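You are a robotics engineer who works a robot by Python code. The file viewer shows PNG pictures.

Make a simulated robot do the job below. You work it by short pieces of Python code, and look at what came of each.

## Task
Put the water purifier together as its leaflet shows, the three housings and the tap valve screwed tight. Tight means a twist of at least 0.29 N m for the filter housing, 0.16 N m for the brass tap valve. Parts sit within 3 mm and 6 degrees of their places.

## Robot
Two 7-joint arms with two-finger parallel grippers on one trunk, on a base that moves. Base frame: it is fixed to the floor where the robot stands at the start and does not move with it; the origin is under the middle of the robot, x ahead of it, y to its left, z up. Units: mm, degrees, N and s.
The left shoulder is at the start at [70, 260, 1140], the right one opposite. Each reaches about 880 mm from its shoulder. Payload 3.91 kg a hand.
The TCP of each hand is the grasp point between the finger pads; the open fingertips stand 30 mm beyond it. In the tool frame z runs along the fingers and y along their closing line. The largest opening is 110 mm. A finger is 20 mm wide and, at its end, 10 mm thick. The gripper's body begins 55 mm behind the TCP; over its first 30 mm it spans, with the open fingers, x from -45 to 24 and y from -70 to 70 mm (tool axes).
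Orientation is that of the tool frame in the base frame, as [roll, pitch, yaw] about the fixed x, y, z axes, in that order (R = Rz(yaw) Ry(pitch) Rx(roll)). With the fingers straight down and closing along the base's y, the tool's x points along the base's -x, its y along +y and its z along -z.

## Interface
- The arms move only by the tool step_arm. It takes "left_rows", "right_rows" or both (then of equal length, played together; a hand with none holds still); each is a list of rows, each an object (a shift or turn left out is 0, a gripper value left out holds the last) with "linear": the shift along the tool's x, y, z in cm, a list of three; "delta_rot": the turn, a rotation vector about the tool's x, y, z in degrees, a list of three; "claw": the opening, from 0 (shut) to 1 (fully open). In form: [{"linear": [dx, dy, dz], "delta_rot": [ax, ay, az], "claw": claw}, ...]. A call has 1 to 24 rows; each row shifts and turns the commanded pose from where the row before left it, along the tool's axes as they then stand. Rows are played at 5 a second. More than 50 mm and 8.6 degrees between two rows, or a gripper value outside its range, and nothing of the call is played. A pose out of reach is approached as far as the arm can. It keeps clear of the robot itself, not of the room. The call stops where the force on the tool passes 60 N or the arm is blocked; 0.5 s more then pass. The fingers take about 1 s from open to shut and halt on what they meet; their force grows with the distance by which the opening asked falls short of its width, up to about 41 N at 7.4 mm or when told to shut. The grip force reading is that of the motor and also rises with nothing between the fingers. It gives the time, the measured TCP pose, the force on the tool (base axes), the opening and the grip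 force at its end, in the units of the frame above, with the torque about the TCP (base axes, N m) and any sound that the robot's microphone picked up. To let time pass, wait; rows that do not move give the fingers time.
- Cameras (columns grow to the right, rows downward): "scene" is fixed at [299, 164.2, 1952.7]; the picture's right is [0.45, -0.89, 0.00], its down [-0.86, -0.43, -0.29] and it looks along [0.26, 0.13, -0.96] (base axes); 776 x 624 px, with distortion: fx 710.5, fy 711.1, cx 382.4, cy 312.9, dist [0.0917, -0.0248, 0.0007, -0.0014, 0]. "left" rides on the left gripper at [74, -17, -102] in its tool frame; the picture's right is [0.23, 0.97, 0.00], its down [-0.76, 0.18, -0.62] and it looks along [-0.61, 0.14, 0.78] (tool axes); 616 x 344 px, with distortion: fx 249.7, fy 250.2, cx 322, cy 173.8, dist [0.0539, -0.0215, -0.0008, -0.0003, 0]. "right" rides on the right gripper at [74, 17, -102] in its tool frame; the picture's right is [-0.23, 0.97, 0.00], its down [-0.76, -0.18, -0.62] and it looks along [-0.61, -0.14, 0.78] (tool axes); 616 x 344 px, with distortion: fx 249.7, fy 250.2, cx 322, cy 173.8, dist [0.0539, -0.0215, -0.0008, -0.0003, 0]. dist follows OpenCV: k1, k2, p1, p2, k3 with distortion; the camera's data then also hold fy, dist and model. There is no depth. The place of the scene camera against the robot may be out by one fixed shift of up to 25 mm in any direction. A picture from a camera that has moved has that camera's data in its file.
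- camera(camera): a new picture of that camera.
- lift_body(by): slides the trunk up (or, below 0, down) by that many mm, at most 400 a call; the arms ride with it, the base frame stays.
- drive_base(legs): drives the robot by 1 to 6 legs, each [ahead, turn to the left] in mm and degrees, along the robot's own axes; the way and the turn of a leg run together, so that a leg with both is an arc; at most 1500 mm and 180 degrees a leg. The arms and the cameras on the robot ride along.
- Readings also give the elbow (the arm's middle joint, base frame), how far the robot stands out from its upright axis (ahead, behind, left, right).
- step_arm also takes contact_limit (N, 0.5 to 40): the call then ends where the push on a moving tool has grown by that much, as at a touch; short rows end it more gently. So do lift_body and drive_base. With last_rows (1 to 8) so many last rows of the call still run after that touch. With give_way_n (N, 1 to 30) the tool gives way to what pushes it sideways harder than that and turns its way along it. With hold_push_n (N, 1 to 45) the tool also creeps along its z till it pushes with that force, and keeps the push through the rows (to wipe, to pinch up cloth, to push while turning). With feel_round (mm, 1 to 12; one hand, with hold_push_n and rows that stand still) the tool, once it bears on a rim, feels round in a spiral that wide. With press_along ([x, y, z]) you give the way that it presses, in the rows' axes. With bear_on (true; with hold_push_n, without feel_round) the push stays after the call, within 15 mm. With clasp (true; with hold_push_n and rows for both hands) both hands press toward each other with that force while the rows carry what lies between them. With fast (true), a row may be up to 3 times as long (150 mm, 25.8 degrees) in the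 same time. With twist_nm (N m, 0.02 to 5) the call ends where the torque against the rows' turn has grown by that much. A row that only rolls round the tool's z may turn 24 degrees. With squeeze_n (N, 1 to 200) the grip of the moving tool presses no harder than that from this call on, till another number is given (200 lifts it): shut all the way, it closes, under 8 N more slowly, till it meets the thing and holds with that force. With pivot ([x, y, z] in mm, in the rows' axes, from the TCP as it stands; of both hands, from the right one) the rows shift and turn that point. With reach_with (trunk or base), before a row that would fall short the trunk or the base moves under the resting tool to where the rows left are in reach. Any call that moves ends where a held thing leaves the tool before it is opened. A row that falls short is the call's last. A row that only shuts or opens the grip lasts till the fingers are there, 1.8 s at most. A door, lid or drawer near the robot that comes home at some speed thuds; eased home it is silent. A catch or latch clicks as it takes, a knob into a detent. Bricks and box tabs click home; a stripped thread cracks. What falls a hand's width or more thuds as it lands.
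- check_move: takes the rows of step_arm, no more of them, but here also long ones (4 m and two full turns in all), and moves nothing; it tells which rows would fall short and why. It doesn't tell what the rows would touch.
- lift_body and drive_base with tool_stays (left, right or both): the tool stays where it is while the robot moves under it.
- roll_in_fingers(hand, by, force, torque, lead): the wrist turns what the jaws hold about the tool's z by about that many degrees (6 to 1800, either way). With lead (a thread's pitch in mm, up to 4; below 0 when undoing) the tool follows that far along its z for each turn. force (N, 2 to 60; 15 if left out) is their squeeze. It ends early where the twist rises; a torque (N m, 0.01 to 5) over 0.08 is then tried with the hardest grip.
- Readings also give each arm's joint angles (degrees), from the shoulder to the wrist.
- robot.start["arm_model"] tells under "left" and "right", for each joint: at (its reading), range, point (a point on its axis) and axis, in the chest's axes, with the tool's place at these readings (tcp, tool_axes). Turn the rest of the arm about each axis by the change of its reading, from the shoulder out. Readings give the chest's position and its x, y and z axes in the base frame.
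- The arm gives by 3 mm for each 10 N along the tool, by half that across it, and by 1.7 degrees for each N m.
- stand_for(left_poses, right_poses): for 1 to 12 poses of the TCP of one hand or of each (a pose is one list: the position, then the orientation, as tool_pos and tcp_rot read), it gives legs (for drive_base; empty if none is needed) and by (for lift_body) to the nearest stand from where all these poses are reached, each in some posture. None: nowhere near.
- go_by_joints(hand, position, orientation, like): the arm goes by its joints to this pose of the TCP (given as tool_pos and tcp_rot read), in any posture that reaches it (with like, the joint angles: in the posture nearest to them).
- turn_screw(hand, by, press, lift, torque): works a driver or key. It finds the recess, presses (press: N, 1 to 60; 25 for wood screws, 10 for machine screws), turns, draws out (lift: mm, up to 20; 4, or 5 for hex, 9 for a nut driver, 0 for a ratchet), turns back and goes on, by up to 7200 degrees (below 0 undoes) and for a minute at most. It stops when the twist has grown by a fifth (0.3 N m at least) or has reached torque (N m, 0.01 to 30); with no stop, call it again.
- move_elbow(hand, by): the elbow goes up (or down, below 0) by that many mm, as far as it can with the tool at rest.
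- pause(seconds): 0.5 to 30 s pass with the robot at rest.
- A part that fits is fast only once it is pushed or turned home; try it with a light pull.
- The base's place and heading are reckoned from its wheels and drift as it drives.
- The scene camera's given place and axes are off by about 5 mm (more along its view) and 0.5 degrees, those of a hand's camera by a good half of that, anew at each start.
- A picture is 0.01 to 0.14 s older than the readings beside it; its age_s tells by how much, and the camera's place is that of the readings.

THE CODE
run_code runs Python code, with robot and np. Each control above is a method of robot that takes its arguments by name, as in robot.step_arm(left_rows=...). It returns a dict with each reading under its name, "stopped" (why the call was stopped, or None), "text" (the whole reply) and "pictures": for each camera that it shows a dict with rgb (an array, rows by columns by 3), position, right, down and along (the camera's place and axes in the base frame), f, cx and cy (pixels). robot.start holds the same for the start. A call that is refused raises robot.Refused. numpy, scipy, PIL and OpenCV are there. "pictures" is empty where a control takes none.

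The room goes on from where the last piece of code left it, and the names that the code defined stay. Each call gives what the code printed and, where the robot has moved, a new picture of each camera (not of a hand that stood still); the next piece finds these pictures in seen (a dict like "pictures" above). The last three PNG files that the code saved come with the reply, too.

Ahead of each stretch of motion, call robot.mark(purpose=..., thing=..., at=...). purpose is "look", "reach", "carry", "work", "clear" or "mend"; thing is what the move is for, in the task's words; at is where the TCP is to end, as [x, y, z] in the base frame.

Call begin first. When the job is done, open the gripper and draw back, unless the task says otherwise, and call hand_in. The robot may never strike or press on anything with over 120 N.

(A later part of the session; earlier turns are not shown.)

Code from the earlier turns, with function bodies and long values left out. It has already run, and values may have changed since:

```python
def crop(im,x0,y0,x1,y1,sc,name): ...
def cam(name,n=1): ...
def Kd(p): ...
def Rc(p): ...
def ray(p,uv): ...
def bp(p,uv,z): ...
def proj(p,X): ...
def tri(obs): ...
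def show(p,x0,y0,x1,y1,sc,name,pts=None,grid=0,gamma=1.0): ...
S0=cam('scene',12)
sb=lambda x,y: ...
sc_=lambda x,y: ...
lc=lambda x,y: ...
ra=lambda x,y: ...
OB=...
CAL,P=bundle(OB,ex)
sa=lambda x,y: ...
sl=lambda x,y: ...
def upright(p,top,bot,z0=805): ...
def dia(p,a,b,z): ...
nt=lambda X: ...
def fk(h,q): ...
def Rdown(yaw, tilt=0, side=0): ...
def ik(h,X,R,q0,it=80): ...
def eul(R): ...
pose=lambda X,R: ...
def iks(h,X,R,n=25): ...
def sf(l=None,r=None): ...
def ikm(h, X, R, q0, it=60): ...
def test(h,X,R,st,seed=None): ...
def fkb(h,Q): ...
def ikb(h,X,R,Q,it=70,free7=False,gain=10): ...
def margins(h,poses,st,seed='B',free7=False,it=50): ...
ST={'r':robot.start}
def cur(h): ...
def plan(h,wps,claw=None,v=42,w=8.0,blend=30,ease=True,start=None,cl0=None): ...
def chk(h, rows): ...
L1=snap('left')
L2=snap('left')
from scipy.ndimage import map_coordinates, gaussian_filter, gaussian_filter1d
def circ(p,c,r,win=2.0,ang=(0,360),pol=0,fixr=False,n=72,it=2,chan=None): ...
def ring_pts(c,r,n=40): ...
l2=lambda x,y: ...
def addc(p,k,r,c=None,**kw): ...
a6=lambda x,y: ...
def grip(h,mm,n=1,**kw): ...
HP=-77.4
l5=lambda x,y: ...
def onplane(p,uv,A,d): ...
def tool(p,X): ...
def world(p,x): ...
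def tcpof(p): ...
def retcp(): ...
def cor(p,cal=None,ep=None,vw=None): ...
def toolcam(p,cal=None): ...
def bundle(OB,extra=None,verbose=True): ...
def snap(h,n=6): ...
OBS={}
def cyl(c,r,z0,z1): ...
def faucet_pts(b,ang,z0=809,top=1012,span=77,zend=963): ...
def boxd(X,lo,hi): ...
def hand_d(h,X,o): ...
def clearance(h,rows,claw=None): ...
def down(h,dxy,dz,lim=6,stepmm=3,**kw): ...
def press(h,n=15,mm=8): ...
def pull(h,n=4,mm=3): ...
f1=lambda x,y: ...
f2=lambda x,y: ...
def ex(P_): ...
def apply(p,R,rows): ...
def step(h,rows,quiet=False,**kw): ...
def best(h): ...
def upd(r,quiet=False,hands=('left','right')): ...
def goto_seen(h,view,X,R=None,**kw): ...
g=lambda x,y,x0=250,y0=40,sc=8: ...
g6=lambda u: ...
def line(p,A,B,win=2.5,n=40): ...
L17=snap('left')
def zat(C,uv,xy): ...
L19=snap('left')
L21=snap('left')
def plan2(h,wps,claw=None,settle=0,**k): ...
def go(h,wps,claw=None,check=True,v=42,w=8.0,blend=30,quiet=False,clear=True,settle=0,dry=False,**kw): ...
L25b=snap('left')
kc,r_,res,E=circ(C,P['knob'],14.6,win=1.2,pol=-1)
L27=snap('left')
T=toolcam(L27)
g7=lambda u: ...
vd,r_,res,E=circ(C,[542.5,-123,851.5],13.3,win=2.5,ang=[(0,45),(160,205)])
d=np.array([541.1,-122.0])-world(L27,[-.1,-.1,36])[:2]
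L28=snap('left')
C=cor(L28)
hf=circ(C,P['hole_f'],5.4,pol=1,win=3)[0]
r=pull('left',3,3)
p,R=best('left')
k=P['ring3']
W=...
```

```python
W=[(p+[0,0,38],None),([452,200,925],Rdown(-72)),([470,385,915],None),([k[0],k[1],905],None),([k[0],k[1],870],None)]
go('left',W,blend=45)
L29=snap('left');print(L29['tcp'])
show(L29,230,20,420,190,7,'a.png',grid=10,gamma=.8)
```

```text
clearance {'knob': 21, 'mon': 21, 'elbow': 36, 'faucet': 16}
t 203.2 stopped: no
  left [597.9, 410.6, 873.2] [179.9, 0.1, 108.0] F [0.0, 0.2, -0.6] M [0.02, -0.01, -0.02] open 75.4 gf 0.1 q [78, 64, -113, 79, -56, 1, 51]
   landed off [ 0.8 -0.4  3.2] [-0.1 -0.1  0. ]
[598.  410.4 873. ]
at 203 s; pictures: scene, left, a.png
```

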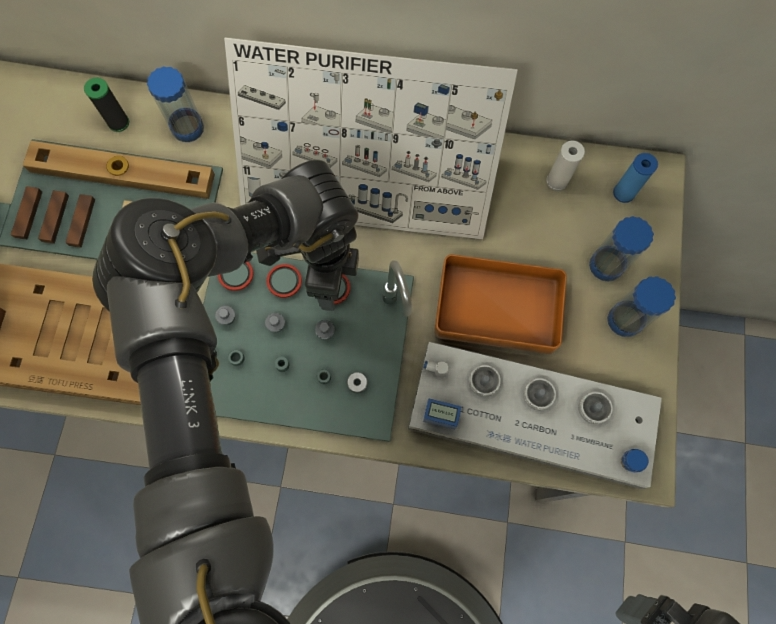

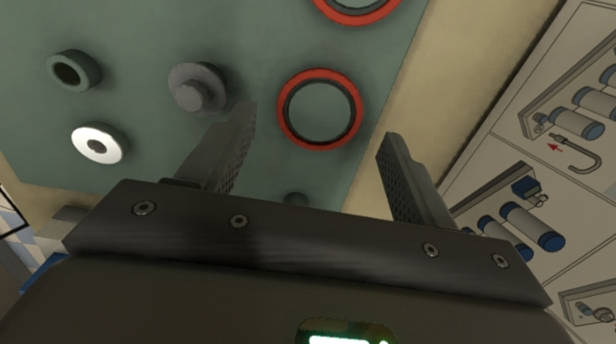

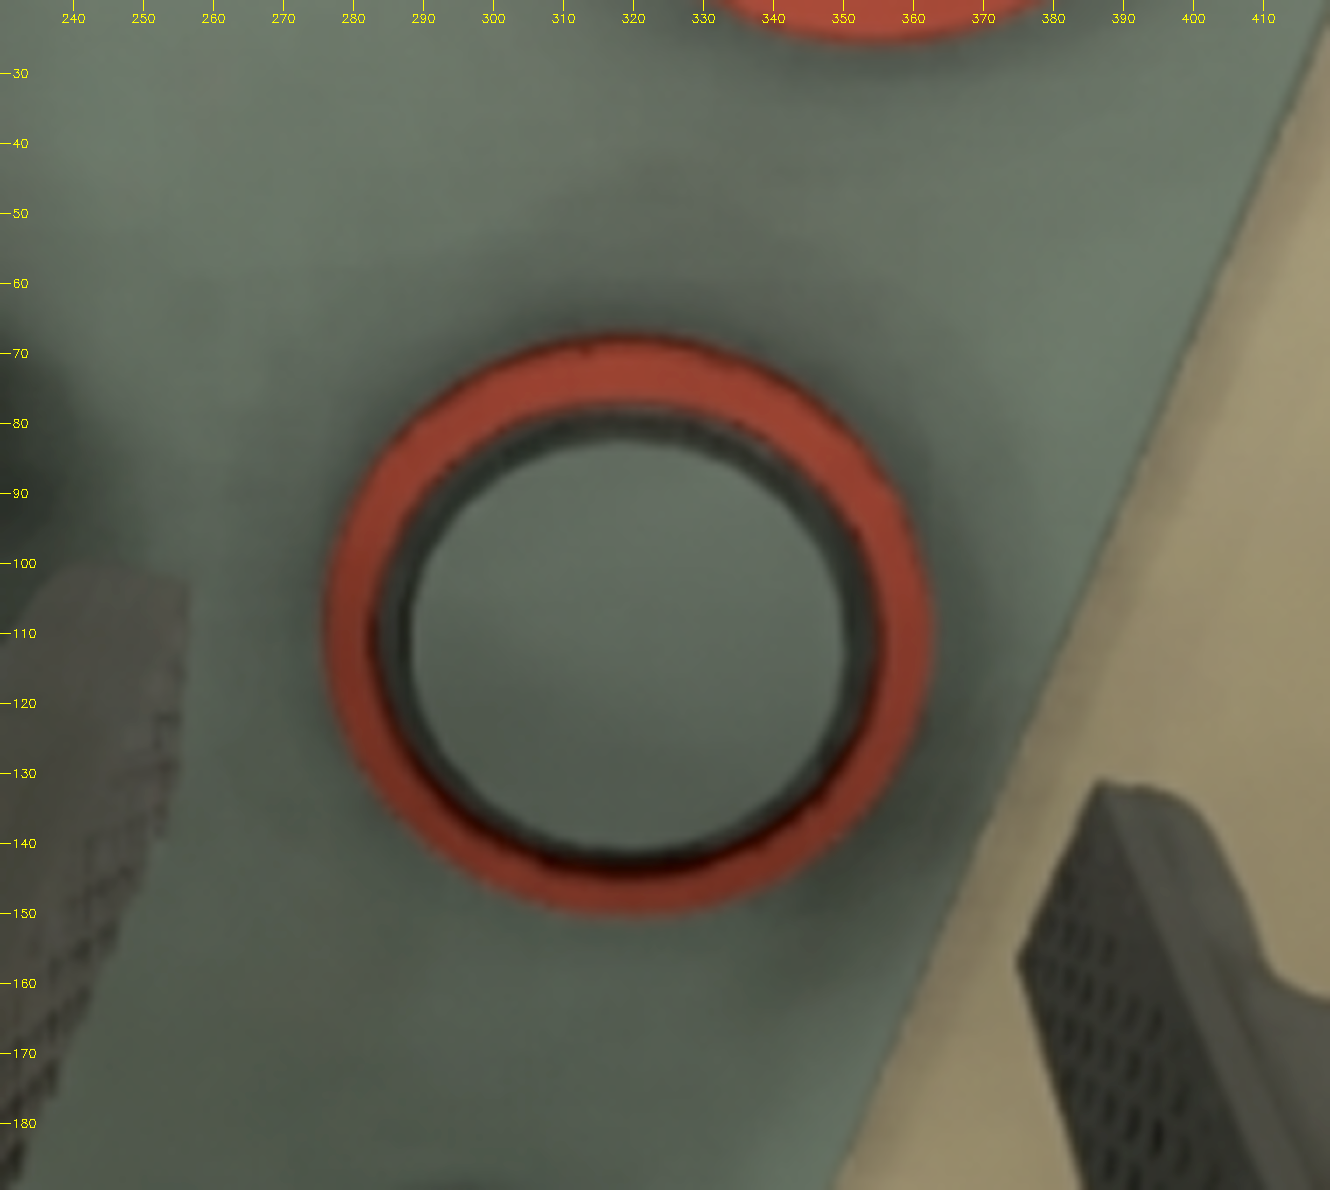

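```python
for p in(L29,L17,L2,L1,S0):
    addc(p,'boss3',22,c=[597,411,819],pol=-1,win=2.5,chan=[0,1,0])
addc(L29,'ring3',29.5,chan=[1,-1,0],pol=-1,win=3)
addc(L29,'washer',5.9,pol=1,win=3)
addc(L25b,'washer',5.9,pol=1,win=3)
OB['knob'].append((L25b,proj(cor(L25b),kc)))
for k in ('hole_f','col3','hole_v'): OB[k]=[o for o in OB[k] if o[0] is not L19]
bundle(OB,ex,verbose=['boss3','ring3','ring2','washer','knob','cap3','mat_fr','col1','hole_e','bh1'])
C=cor(L29,vw=L29['vw']);rc=P['ring3'];d=(C['position']-rc)[:2];d/=np.linalg.norm(d)
for z in(818,819,820,821,822):
    o=circ(C,[rc[0],rc[1],z],29.5,chan=[1,-1,0],pol=-1,ang=(200,380));i=circ(C,[rc[0],rc[1],z],24.7,chan=[1,-1,0],pol=1,ang=(20,200),win=1.5)
    print(z,o[0],round(o[1],2),i[0],round(i[1],2))
rs=np.arange(-32,32,.5);uv=proj(C,np.c_[rc[0]+d[0]*rs,rc[1]+d[1]*rs,0*rs+820]);im=C['rgb'].astype(float)
for r_,u in zip(rs,uv):
    if abs(r_)>20: print(r_,[int(map_coordinates(im[...,j],[[u[1]],[u[0]]],order=1)[0]) for j in range(2)],end=';')
```

```text
boss3 [597.3 409.9 819. ] r 20.89 res 0.09 n 72
boss3 [598.3 411.  819. ] r 20.97 res 0.11 n 72
boss3 [596.2 411.6 819. ] r 20.91 res 0.09 n 72
boss3 [597.5 411.9 819. ] r 21.03 res 0.11 n 72
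boss3 [597.7 411.5 819. ] r 20.79 res 0.12 n 72
ring3 [597.3 410.  819. ] r 29.26 res 0.09 n 72
washer [471.5 301.3 816.2] r 6.14 res 0.09 n 72
washer [472.  302.3 816.2] r 6.06 res 0.10 n 72
{'scene': [-14.38, 11.52, 10.51, -0.05, 0.49, 0.54], 'left': [-0.12, 1.85, -1.22, -0.13, 0.02, -0.06], 'right': [-1.14, 0.16, -0.55, -0.4, 0.09, 0.26]} fg [9.48, 0.79, 30.1]
{0: [-0.04, 0.65, -0.13]} [[0.22, 0.02, 0.6, -0.01, -0.04, -0.0], [0.4, -0.04, 0.12, 0.0, -0.0, 0.02], [-0.2, -0.08, 0.14, -0.0, 0.01, -0.0], [0.02, 0.8, -0.46, 0.02, -0.01, -0.01]]
washer [472.5 303.5 817.2] [0.1, 0.1, 0.1, 0.1, 0.2, 0.2, 0.1, 0.1]
cap3 [525.4 388.2 838. ] [0.2, 0.3, 0.2, 0.1]
ring3 [597.  410.9 819.6] [0.1, 0.5, 0.2, 0.1, 0.1, 0.2, 0.1]
ring2 [572.1 488.9 819.6] [0.1, 0.1, 0.2]
knob [398.2 415.3 827.4] [0.1, 0.1, 0.0]
hole_e [542.1 189.4 839.2] [0.1, 0.0, 0.1, 0.1]
col1 [557.  121.6 856.3] [0.4, 0.6, 0.2, 0.2]
bh1 [476.8 169.4 846.3] [0.1, 0.1, 0.1, 0.2, 0.0, 0.1]
mat_fr [413.2 215.6 807. ] [0.2, 0.4]
boss3 [597.  411.  819.6] [0.1, 0.1, 0.3, 0.1, 0.2]
818 [597.5 410.2 818. ] 29.25 [597.4 410.4 818. ] 24.32
819 [597.3 410.5 819. ] 29.06 [597.1 410.8 819. ] 24.14
820 [597.1 410.9 820. ] 28.85 [596.9 411.2 820. ] 24.03
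821 [596.8 411.4 821. ] 28.69 [596.6 411.6 821. ] 23.84
822 [596.6 411.8 822. ] 28.49 [596.4 412.  822. ] 23.71
-32.0 [57, 65];-31.5 [57, 65];-31.0 [58, 64];-30.5 [60, 63];-30.0 [64, 62];-29.5 [70, 59];-29.0 [76, 54];-28.5 [83, 47];-28.0 [88, 42];-27.5 [92, 37];-27.0 [96, 35];-26.5 [97, 33];-26.0 [95, 33];-25.5 [89, 31];-25.0 [80, 28];-24.5 [63, 19];-24.0 [47, 10];-23.5 [34, 6];-23.0 [24, 4];-22.5 [19, 5];-22.0 [18, 11];-21.5 [21, 18];-21.0 [32, 32];-20.5 [43, 47];20.5 [66, 73];21.0 [50, 55];21.5 [40, 43];22.0 [35, 37];22.5 [35, 34];23.0 [43, 39];23.5 [62, 46];24.0 [81, 44];24.5 [104, 46];25.0 [123, 48];25.5 [133, 48];26.0 [136, 48];26.5 [136, 48];27.0 [137, 48];27.5 [136, 48];28.0 [127, 44];28.5 [111, 39];29.0 [87, 31];29.5 [64, 29];30.0 [57, 42];30.5 [56, 53];31.0 [55, 59];31.5 [55, 61];
at 203 s; pictures: none, as the robot has not moved
```

```python
C=cor(L29);rc=circ(C,[597,410.5,820],29,chan=[1,-1,0],pol=-1,ang=(200,380),fixr=True)[0];print(rc,L29['tcp'],L29['vw'])
goto_seen('left',L29,[rc[0],rc[1],846.3],Rdown(-72),v=20)
grip('left',0,squeeze_n=14)
L30=snap('left');print(L30['tcp']);T=toolcam(L30)
for zt in(25,26,27,28):
    o=circ(T,[0,0,zt],24.05,chan=[1,-1,0],pol=1,ang=(-70,70),win=2);o2=circ(T,[0,0,zt],29,chan=[1,-1,0],pol=-1,ang=[(-50,50),(130,230)],win=2);print(o[:3],o2[:3])
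show(L30,230,50,420,220,6,'a.png',grid=10,gamma=.8)
```

```text
[597.2 410.3 820. ] [598.  410.4 873. ] [ 0.   0.4 -0.7  0.  -0.   0. ]
clearance {'faucet': 26}
t 204.0 stopped: no
  left [596.6, 410.2, 844.8] [179.9, 0.1, 108.0] F [0.5, 0.7, -0.6] M [0.0, -0.01, 0.03] open 75.4 gf 0.0 q [74, 62, -113, 76, -52, 2, 51]
   landed off [ 0.  -0.5  0.4] [-0.1 -0.1  0. ]
t 205.8 stopped: no
  left [596.3, 410.6, 844.6] [179.9, 0.1, 108.1] F [-0.2, -1.0, -0.4] M [0.0, 0.0, 0.01] open 57.3 gf 12.1 q [74, 63, -113, 76, -52, 2, 51]
[596.3 410.8 845.5]
(array([ 1.2, -0.2, 25. ]), np.float64(23.776036624625732), np.float64(0.019734518493290665)) (array([ 1.2, -0.3, 25. ]), np.float64(28.80310001630094), np.float64(0.09037255434809133))
(array([ 0.6, -0.1, 26. ]), np.float64(23.97446548467881), np.float64(0.04507506363249014)) (array([ 0.6, -0.2, 26. ]), np.float64(29.027858303774515), np.float64(0.09502263543082634))
(array([ 0.1,  0. , 27. ]), np.float64(24.140762720747066), np.float64(0.025204852305222403)) (array([ 0.1, -0.1, 27. ]), np.float64(29.260996230461867), np.float64(0.0797065705948583))
(array([-0.5,  0.1, 28. ]), np.float64(24.327945647700833), np.float64(0.03542248608811782)) (array([-0.5,  0.1, 28. ]), np.float64(29.478441194077213), np.float64(0.07364717314216662))
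at 206 s; pictures: scene, left, a.png
```

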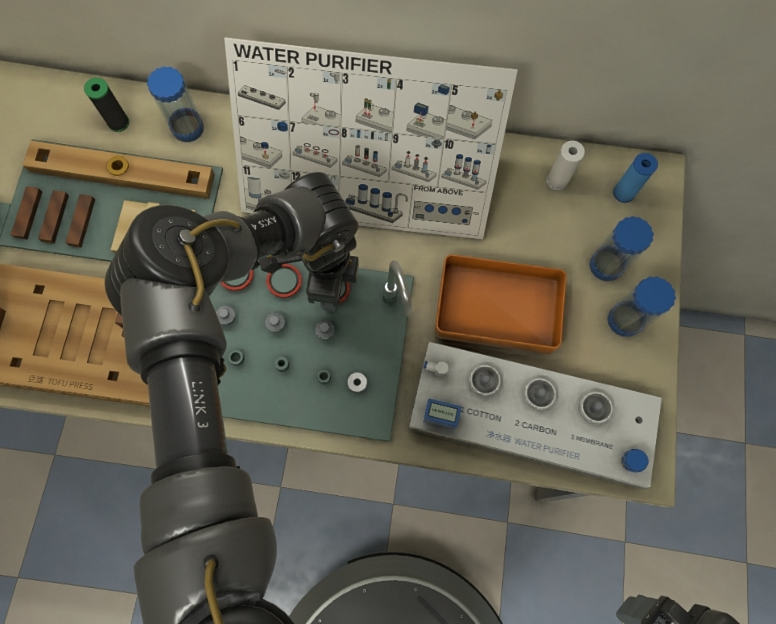

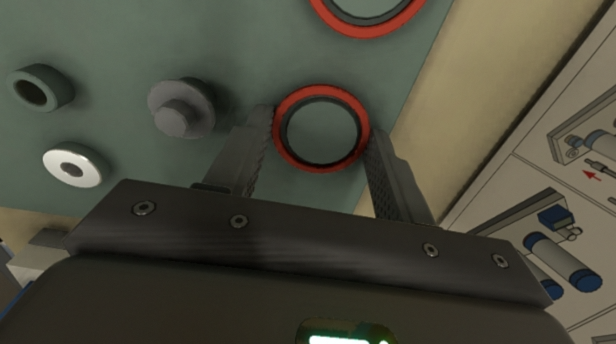

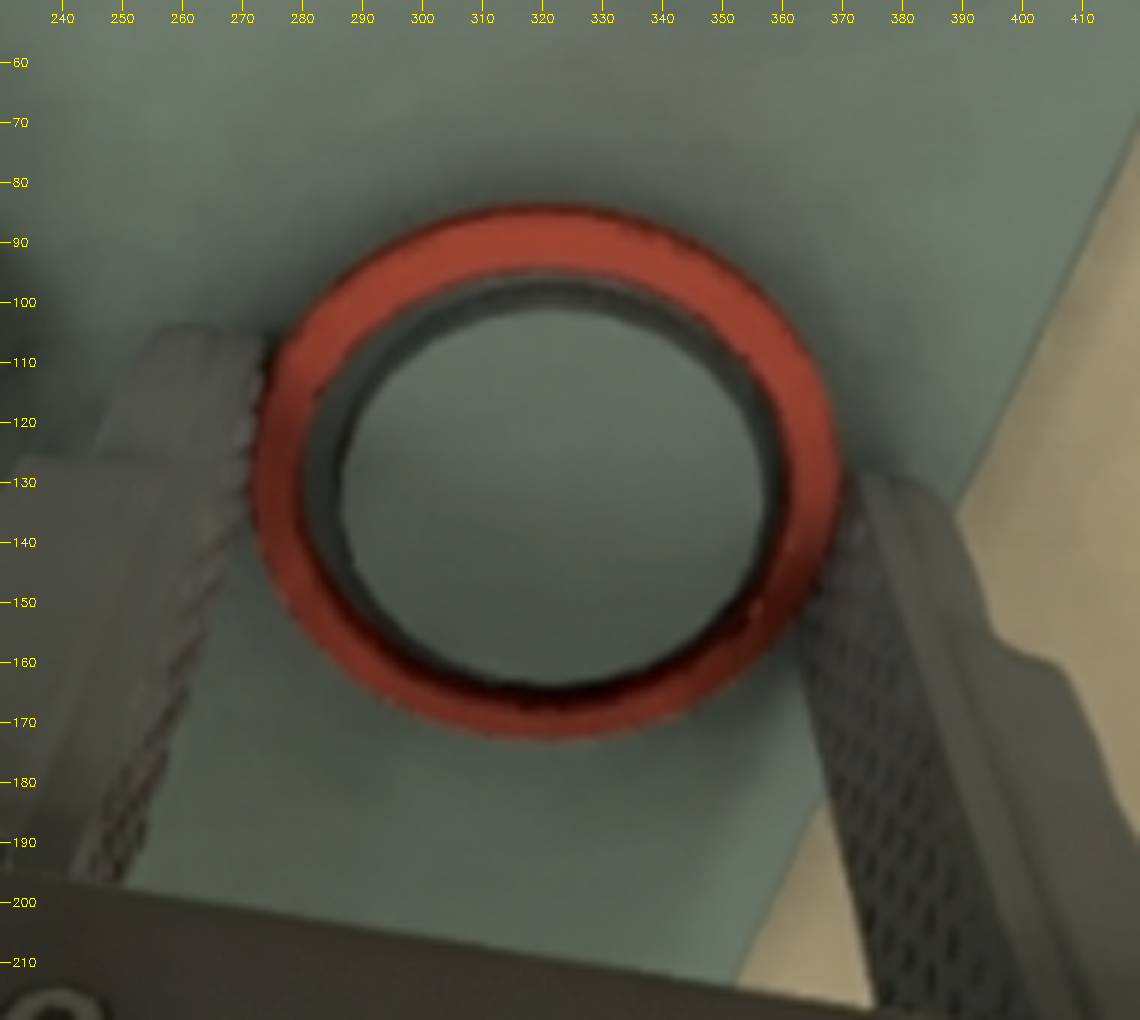

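```python
def carry_ring(c,via):
    p,R=best('left')
    robot.mark(purpose='carry',thing='seal ring',at=[c[0],c[1],869])
    go('left',[(p+[0,0,55],None)]+via+[([c[0],c[1],918],Rdown(HP)),([c[0],c[1],892],None)],blend=40)
    v=snap('left');print(v['tcp']);return v
L31=carry_ring(P['col1'],[([470,385,915],None),([455,195,925],Rdown(-75))])
show(L31,230,50,420,220,6,'a.png',grid=10,gamma=.8)
```

```text
clearance {'faucet': 14, 'mon': 13, 'elbow': 22}
t 208.9 stopped: no
  left [557.0, 123.2, 891.0] [-179.7, 0.1, 102.6] F [-0.2, 0.3, -0.5] M [0.01, 0.01, 0.02] open 57.3 gf 11.3 q [81, 37, -110, 97, -65, -9, 89]
   landed off [-0.   1.6 -1. ] [-0.2  0.3 -0. ]
[557.2 123.4 891.7]
at 209 s; pictures: scene, left, a.png
```

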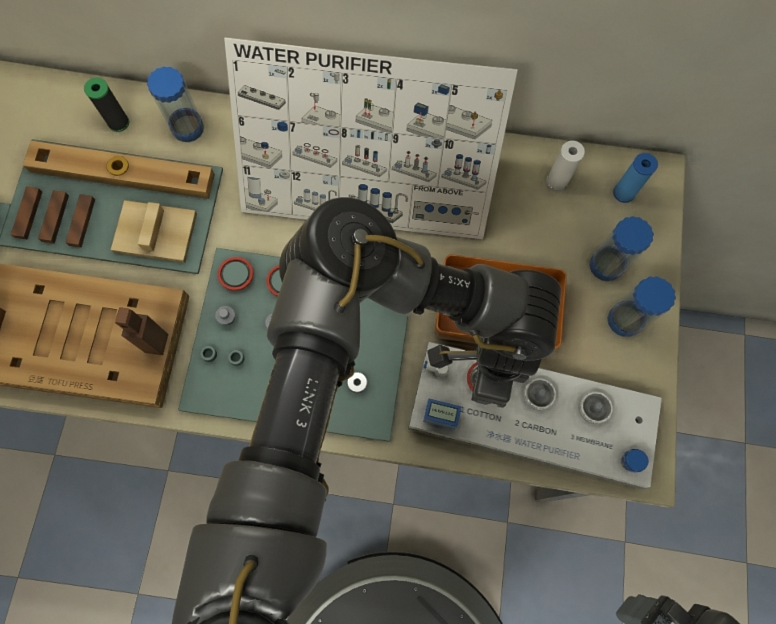

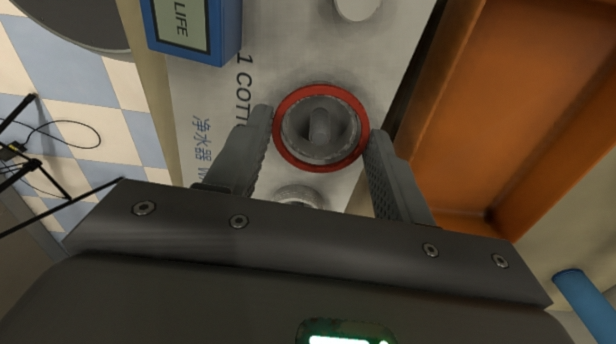

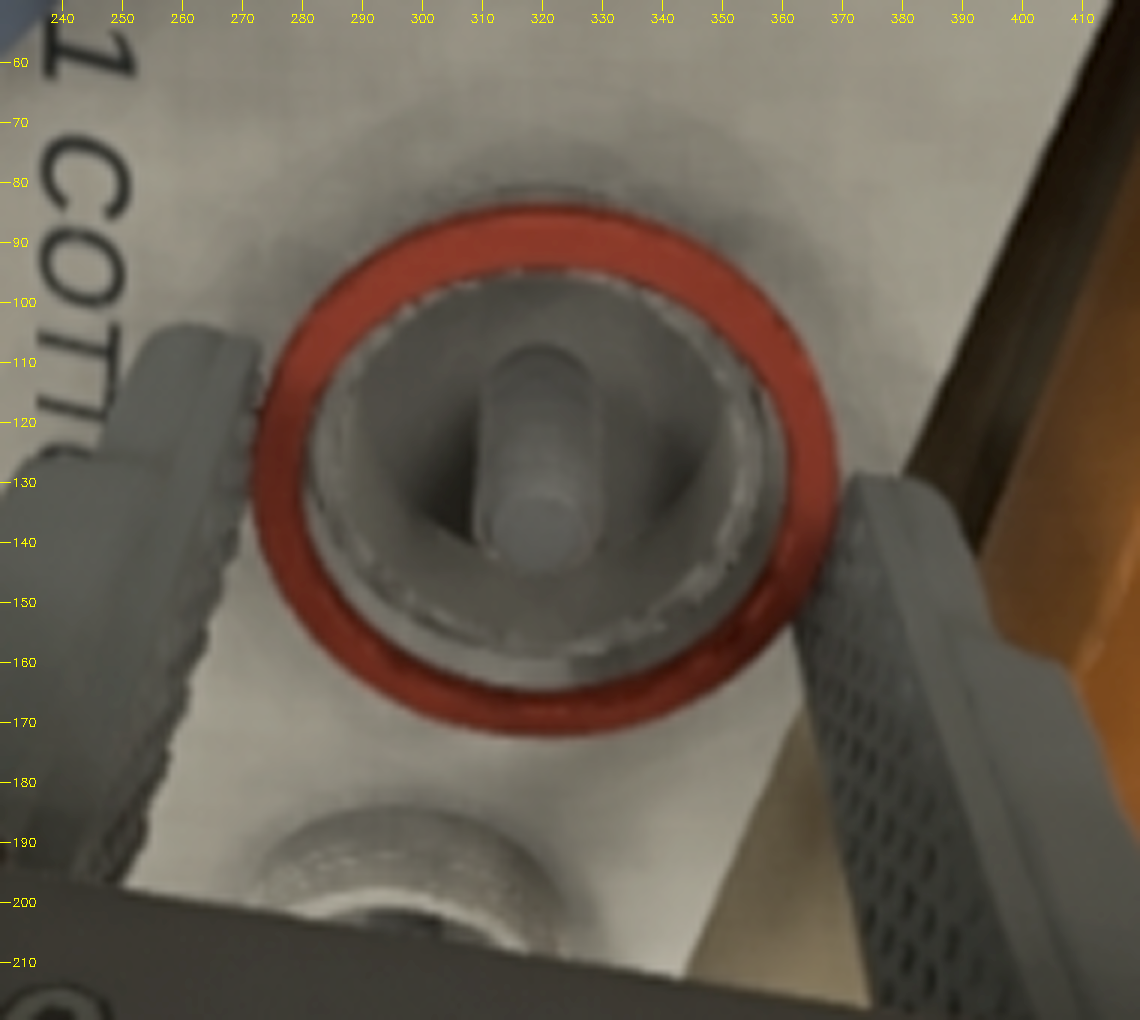

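```python
Cs=[cor(p) for p in(L19,L21,L27,L28)]
for Cx,p in zip(Cs,(L19,L21,L27,L28)):
    hf=circ(Cx,P['hole_f'],5.4,pol=1,win=3)[0]
    i=circ(Cx,P['col3'],20.6,pol=1,win=3,ang=(170,420));o=circ(Cx,i[0],23,win=1.5,ang=(250,400),pol=-1);print(i[0]-hf,round(i[1],2),o[0]-hf,round(o[1],2))
C19=Cs[0];c3=circ(C19,P['col3'],20.6,pol=1,win=3,ang=(170,420))[0];print('peg top z',zat(C19,g(1138,230,280,0,6),c3[:2]),'peg foot',zat(C19,g(1010,175,280,0,6),c3[:2]))
C=cor(L31);T=toolcam(L31)
i=circ(C,P['col1'],20.6,pol=1,win=2.5);print(i[:3])
rg_=circ(T,[0,0,26],29,chan=[1,-1,0],pol=-1,ang=[(-50,50),(130,230)],win=2);print(rg_[:3],world(L31,rg_[0]+[0,0,4]))
for z in(856,858,860,862): print(z,bp(C,g(540,535,230,50,6),z))
im=np.clip((L31['rgb'].astype(float)-40)*2.6,0,255).astype(np.uint8)
show(im,270,80,375,175,11,'a.png',pts=i[3])
```

```text
[-14.6  67.3  17. ] 20.58 [-14.7  67.3  17. ] 23.41
[-14.3  67.1  17. ] 20.46 [-14.1  67.3  17. ] 23.25
[-14.3  67.5  17. ] 20.71 [-14.6  67.1  17. ] 23.36
[-14.2  67.1  17. ] 20.53 [-14.3  67.1  17. ] 23.27
peg top z 868.006823785193 peg foot 840.4292154242734
(array([556.6, 122.6, 856.3]), np.float64(20.455575830344564), np.float64(0.13452198207283317))
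(array([ 0.9, -0.3, 26. ]), np.float64(28.91693977690893), np.float64(0.10116766041775271)) [556.6 124.1 861.7]
856 [560.1 115.7 856. ]
858 [559.6 116.8 858. ]
860 [559.1 117.9 860. ]
862 [558.6 119.  862. ]
at 209 s; pictures: a.png
```

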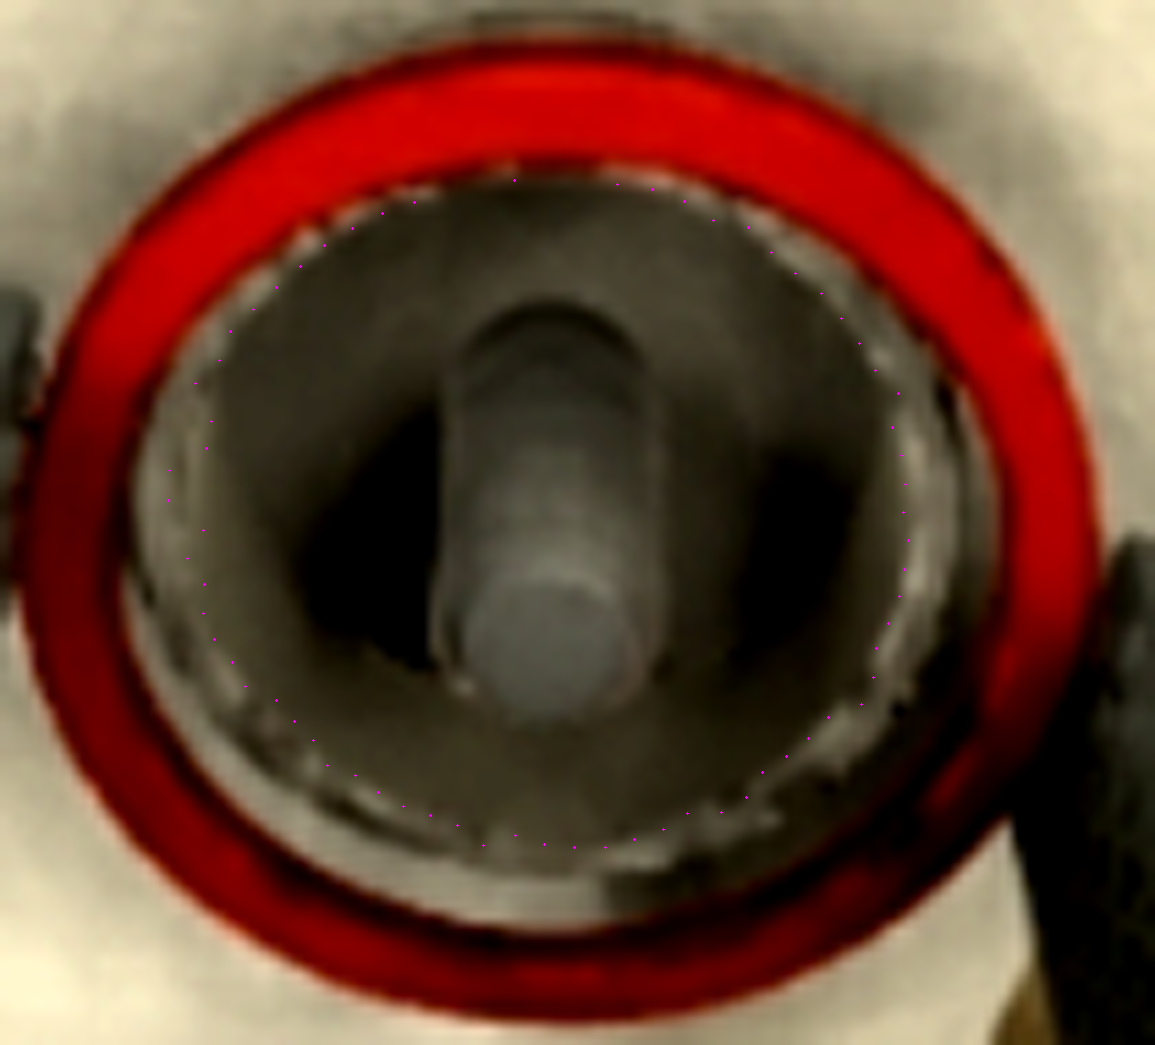

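```python
def ring_off(v,c):
    C=cor(v);T=toolcam(v)
    best_=None
    o=circ(T,[0,0,26],29,chan=[1,-1,0],pol=-1,ang=[(-50,50),(130,230)],win=3);zt=26+(29-o[1])/.23
    zt=26+.6*(zt-26);o=circ(T,[o[0][0],o[0][1],zt],29,chan=[1,-1,0],pol=-1,ang=[(-50,50),(130,230)],win=2)
    i=circ(C,c,20.55,pol=1,win=2.5);rb=world(v,o[0]+[0,0,4])
    print('ring',o[0],round(o[1],2),'collar',i[0],round(i[1],2),round(i[2],2),len(i[3]),'off',i[0]-rb);return i[0]-rb
def nudge(h,d,n=1):
    p,R=best(h);return step(h,[{'linear':(R.T@np.array(d,float)/10/n).tolist()}]*n,quiet=True)
nudge('left',[0,-1.5,-3])
L32=snap('left');d=ring_off(L32,P['col1'])
```

```text
ring [ 0.9 -0.2 26.1] 28.98 collar [556.3 122.1 856.3] 20.35 0.1 69 off [ 1.3 -0.3 -1.9]
at 210 s; pictures: scene, left
```

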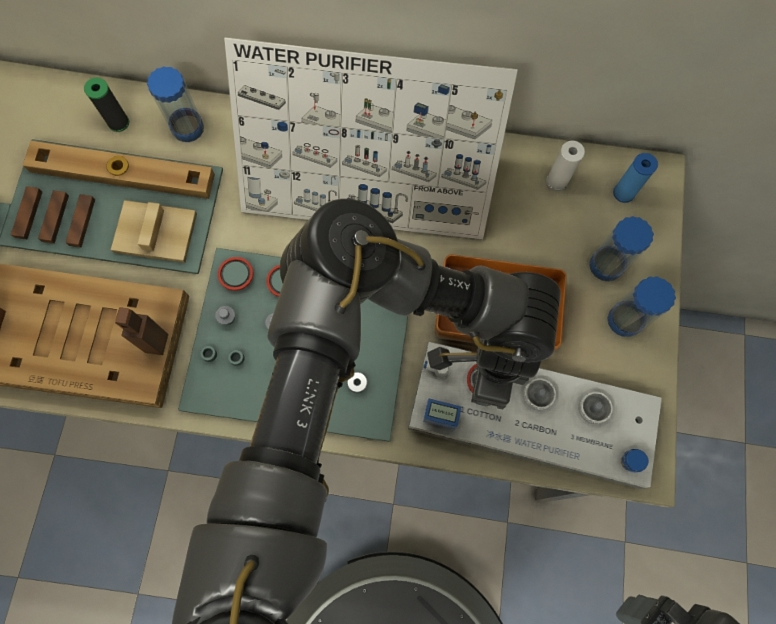

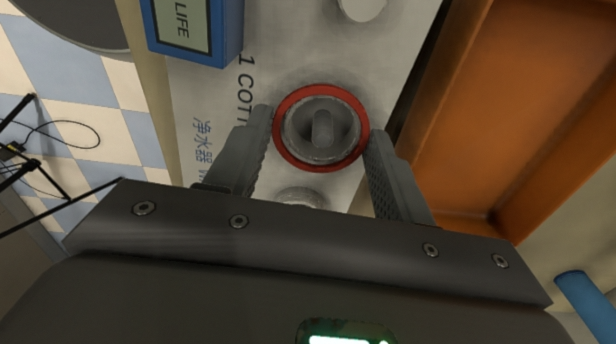

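```python
robot.mark(purpose='work',thing='seal ring',at=[556.3,121.2,869])
r=down('left',d[:2]*.85,24,lim=2.5,stepmm=2.5)
L33=snap('left');d=ring_off(L33,P['col1'])
```

```text
t 210.8 stopped: stopped in row 4 (left hand): the force on the tool changed by as much as was asked; the commanded pose now lies on the row's line, as far along as the tool got
  left [557.2, 122.0, 887.0] [-179.8, 0.0, 102.7] F [-0.6, 0.0, 0.1] M [0.01, 0.0, -0.02] open 57.3 gf 11.5 q [81, 36, -110, 96, -65, -10, 88]
ring [-0.1  0.2 29.2] 28.47 collar [556.6 122.6 856.3] 20.43 0.25 72 off [-1.4  1.3  2.4]
at 211 s; pictures: scene
```

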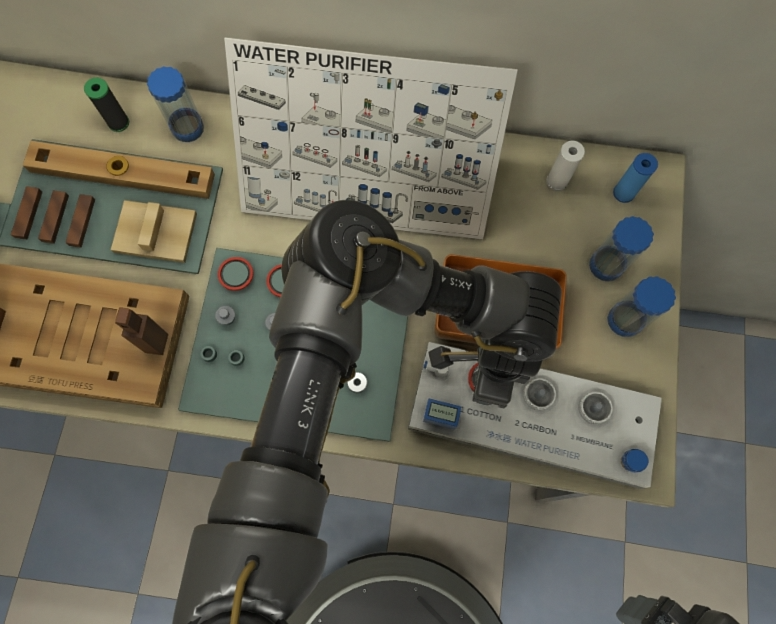

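```python
f=lambda v:np.clip((v['rgb'][75:180,262:380].astype(float)-35)*2.4,0,255).astype(np.uint8)
show(np.concatenate([f(L32),f(L33)],1),0,0,236,105,6.5 and 6,'a.png',grid=10)
```

```text
at 211 s; pictures: a.png
```

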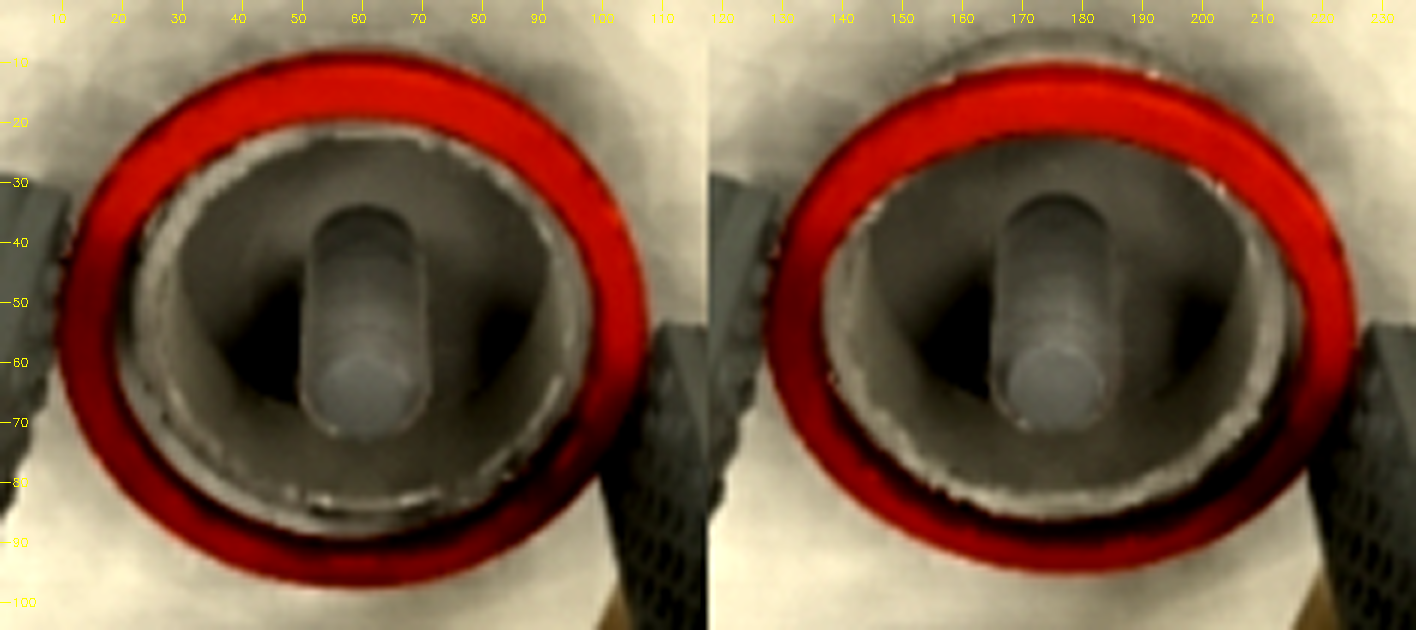

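```python
p,R=best('left');dd=R@np.array([.8,-1.0,0])
r=down('left',dd[:2],22,lim=3,stepmm=2.5)
L34=snap('left');print(L34['tcp'])
show(np.concatenate([f(L33),f(L34)],1),0,0,236,105,6,'a.png',grid=10)
```

```text
t 213.3 stopped: stopped in row 10 (left hand): the force on the tool changed by as much as was asked; the commanded pose now lies on the row's line, as far along as the tool got
  left [557.9, 122.5, 869.7] [-179.8, 0.0, 102.7] F [-0.6, -0.4, 0.2] M [-0.01, -0.01, -0.01] open 57.3 gf 12.0 q [79, 36, -110, 94, -63, -10, 87]
[557.6 122.2 869.5]
at 213 s; pictures: scene, left, a.png
```

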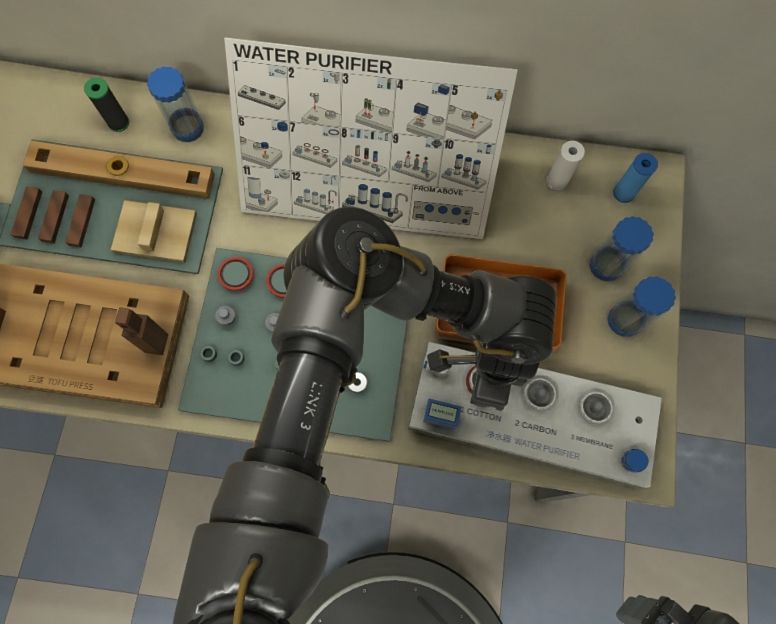

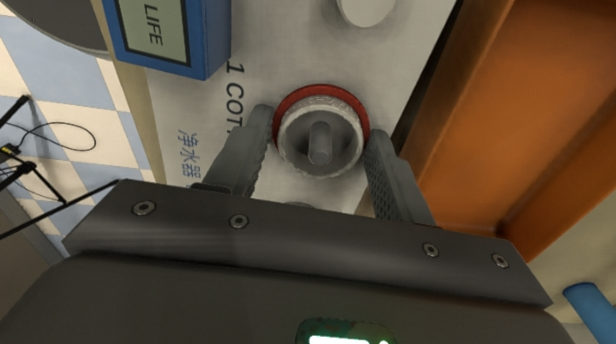

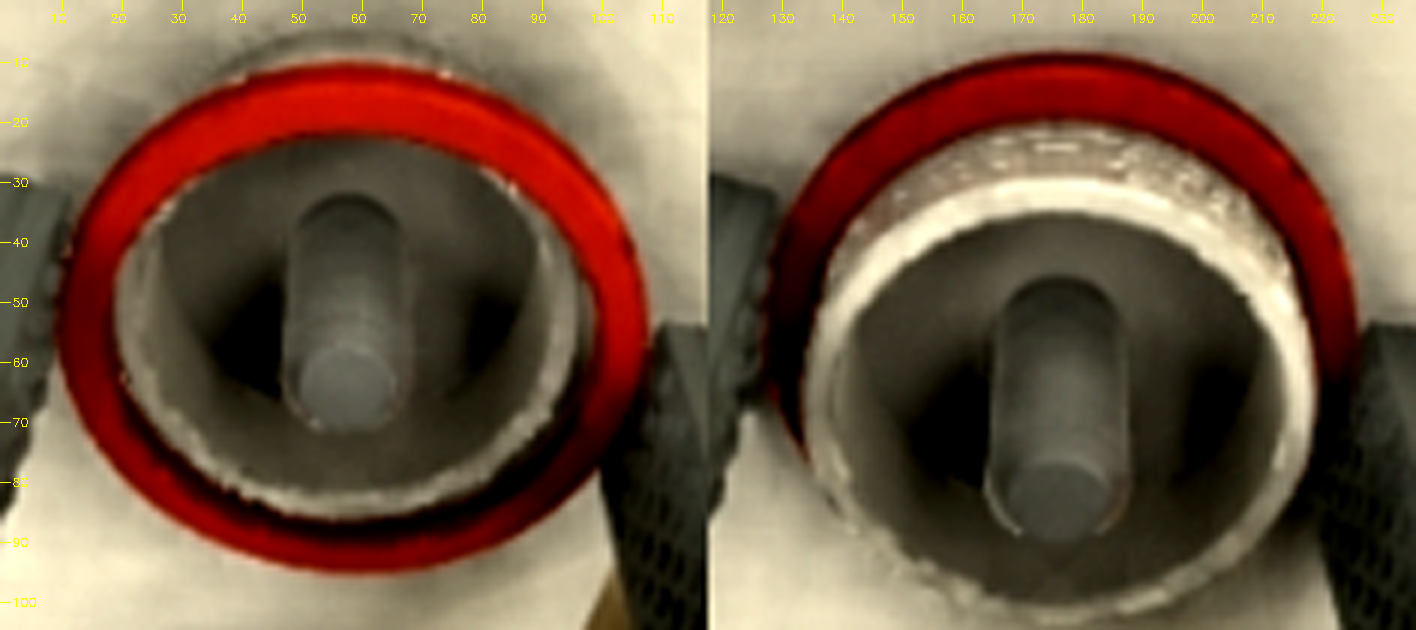

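```python
def fetch_ring(k,via):
    robot.mark(purpose='clear',thing='seal ring',at=(best('left')[0]+[0,0,55]).tolist())
    grip('left',73,quiet=True)
    p,R=best('left')
    robot.mark(purpose='reach',thing='seal ring',at=[k[0],k[1],846])
    go('left',[(p+[0,0,58],None)]+via+[([k[0],k[1],905],Rdown(-72)),([k[0],k[1],868],None)],blend=40)
    v=snap('left');C=cor(v)
    o=circ(C,[k[0],k[1],820],29,chan=[1,-1,0],pol=-1,ang=(200,380),fixr=True,win=4);b=circ(C,[o[0][0],o[0][1],819.6],20.9,pol=-1,win=2,chan=[0,1,0])
    dz=(20.9-b[1])/20.9*(v['tcp'][2]+103-819.6);print(o[:3],b[:3],v['tcp'],'ring lower by',dz)
    assert o[2]<.3 and abs(dz)<3
    goto_seen('left',v,[o[0][0],o[0][1],845.8-.5*dz],Rdown(-72),v=20)
    grip('left',0,squeeze_n=14)
    assert 55<ST['r']['left_opening']<59
    return snap('left')
L35=fetch_ring(P['ring2'],[([455,195,928],Rdown(-75)),([470,385,918],Rdown(-72))])
T=toolcam(L35);print(circ(T,[0,0,26],29,chan=[1,-1,0],pol=-1,ang=[(-50,50),(130,230)],win=2)[:3])
```

```text
clearance {'mon': 17, 'elbow': 28, 'faucet': 14}
t 217.1 stopped: no
  left [572.9, 488.3, 868.9] [-180.0, 0.0, 107.8] F [-0.7, 1.0, 0.4] M [-0.01, -0.01, -0.01] open 73.5 gf 0.0 q [78, 72, -116, 76, -53, 5, 42]
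   landed off [ 0.8 -0.6  0.9] [-0.   0.  -0.2]
(array([572.2, 488.8, 820. ]), 29, np.float64(0.09561451182195846)) (array([572.1, 488.6, 819.6]), np.float64(20.805615826106088), np.float64(0.0965933278097797)) [573.  487.8 869.2] ring lower by 0.6889373104107729
clearance {}
t 218.1 stopped: no
  left [571.2, 490.9, 845.5] [-180.0, 0.0, 107.8] F [-0.3, 0.3, -0.1] M [-0.02, 0.02, -0.01] open 73.5 gf 0.1 q [74, 70, -116, 73, -50, 6, 42]
   landed off [-0.4  1.2  0.9] [-0.   0.  -0.2]
t 219.7 stopped: no
  left [570.8, 491.3, 846.0] [-179.9, 0.0, 108.2] F [-0.1, 0.3, 0.2] M [-0.01, -0.01, -0.02] open 57.2 gf 11.7 q [74, 70, -115, 73, -50, 6, 42]
(array([-1.1, -0.1, 26. ]), np.float64(29.210506066122708), np.float64(0.10108252887046376))
at 220 s; pictures: scene, left
```

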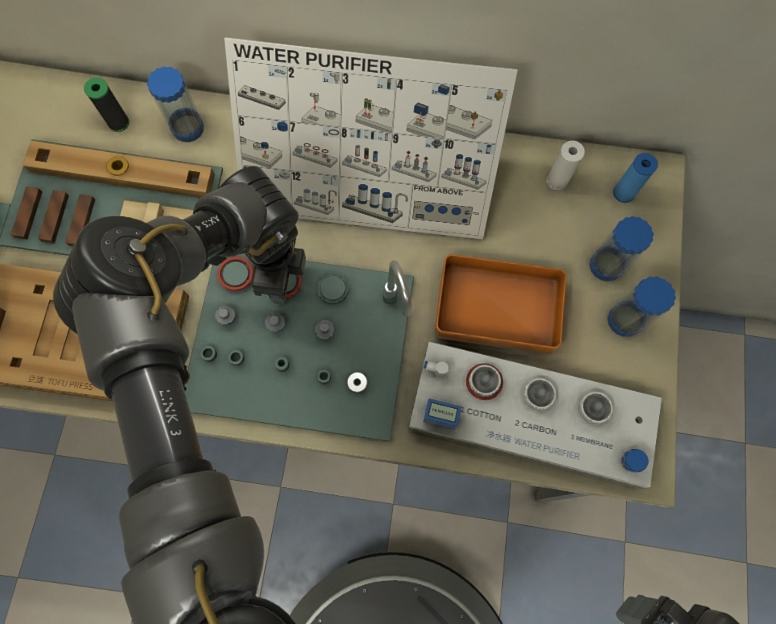

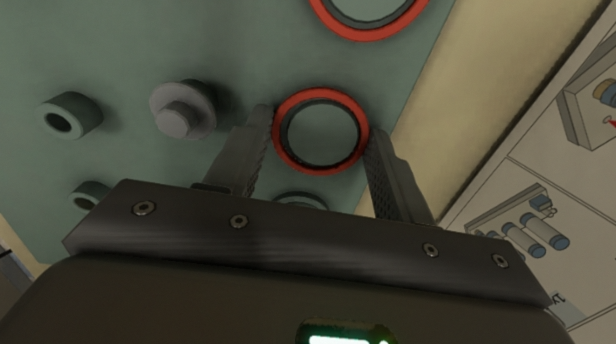

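```python
def carry_ring(c,via,x=0):
    p,R=best('left');c=np.array(c)-Rdown(HP)@[x,0,0]
    robot.mark(purpose='carry',thing='seal ring',at=[c[0],c[1],869])
    go('left',[(p+[0,0,55],None)]+via+[([c[0],c[1],922],Rdown(HP)),([c[0],c[1],897],None)],blend=40,quiet=True)
    nudge('left',[0,0,-5],2)
    v=snap('left');print(v['tcp']);return v
L36=carry_ring(P['col2'],[([470,385,915],None),([455,195,928],Rdown(-75))],x=-.7)
d=ring_off(L36,P['col2'])
show(f(L36),0,0,118,105,8,'a.png',grid=10)
```

```text
clearance {'faucet': 14, 'mon': 21, 'elbow': 32}
[575.4  38.1 893.1]
ring [-0.6 -0.3 25.6] 29.06 collar [575.2  38.3 856.3] 19.88 0.26 66 off [ 0.   0.9 -7.2]
at 224 s; pictures: scene, left, a.png
```

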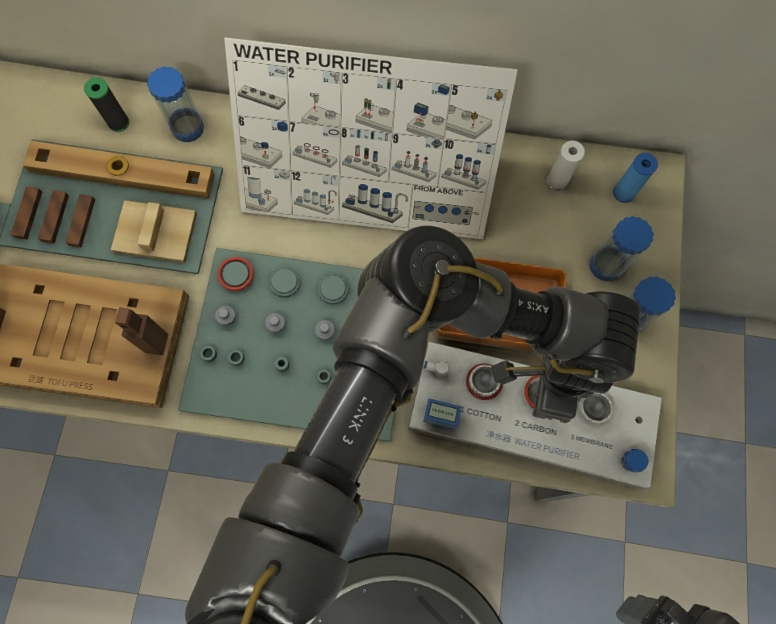

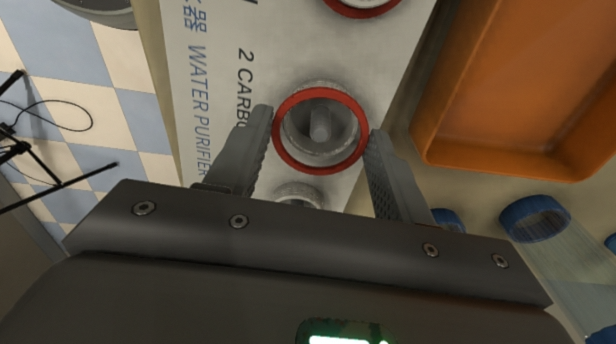

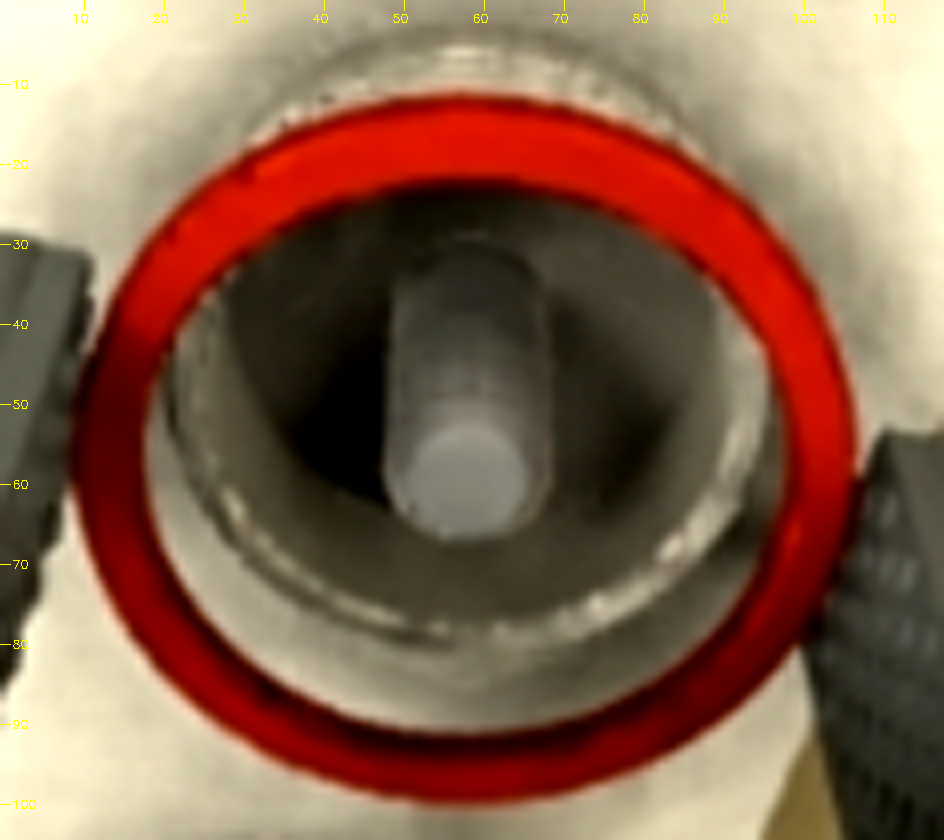

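```python
C=cor(L34);i=circ(C,P['col1'],20.55,pol=1,win=2.5);print(i[:3])
for z in(866,867,868,869): print(z,circ(C,[i[0][0],i[0][1],z],4.9,win=1.5)[:3], bp(C,g(1058-708,500,262,75,6),z))
C=cor(L36);i=circ(C,P['col2'],20.55,pol=1,win=2,ang=(175,390),fixr=True);print(i[:3],circ(C,i[0],20.55,pol=1,win=2,ang=(175,390))[:3])
print(bp(C,g(467,480,262,75,8),868),bp(C,g(467,480,262,75,8),867),world(L36,[-.6,-.3,29.6]))
```

```text
(array([556.9, 123.3, 856.3]), np.float64(20.551016242951217), np.float64(0.1963865276894996))
866 (array([557.6, 122. , 866. ]), np.float64(4.7455805043569566), np.float64(0.16289025215424502)) [557.8 121.8 866. ]
867 (array([556.7, 121.9, 867. ]), np.float64(4.665786012861132), np.float64(0.24347342519582238)) [557.5 122.4 867. ]
868 (array([556.9, 122.7, 868. ]), np.float64(4.246778578141432), np.float64(0.21692137832906333)) [557.2 123.  868. ]
869 (array([556.7, 123.4, 869. ]), np.float64(4.175249330329367), np.float64(0.17621489203287322)) [556.9 123.7 869. ]
(array([574.7,  39.1, 856.3]), 20.55, np.float64(0.14855541026560282)) (array([574.9,  38.8, 856.3]), np.float64(20.254858243770702), np.float64(0.10153399181366929))
[574.7  38.9 868. ] [574.9  38.4 867. ] [575.1  37.4 863.5]
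at 224 s; pictures: none, as the robot has not moved
```

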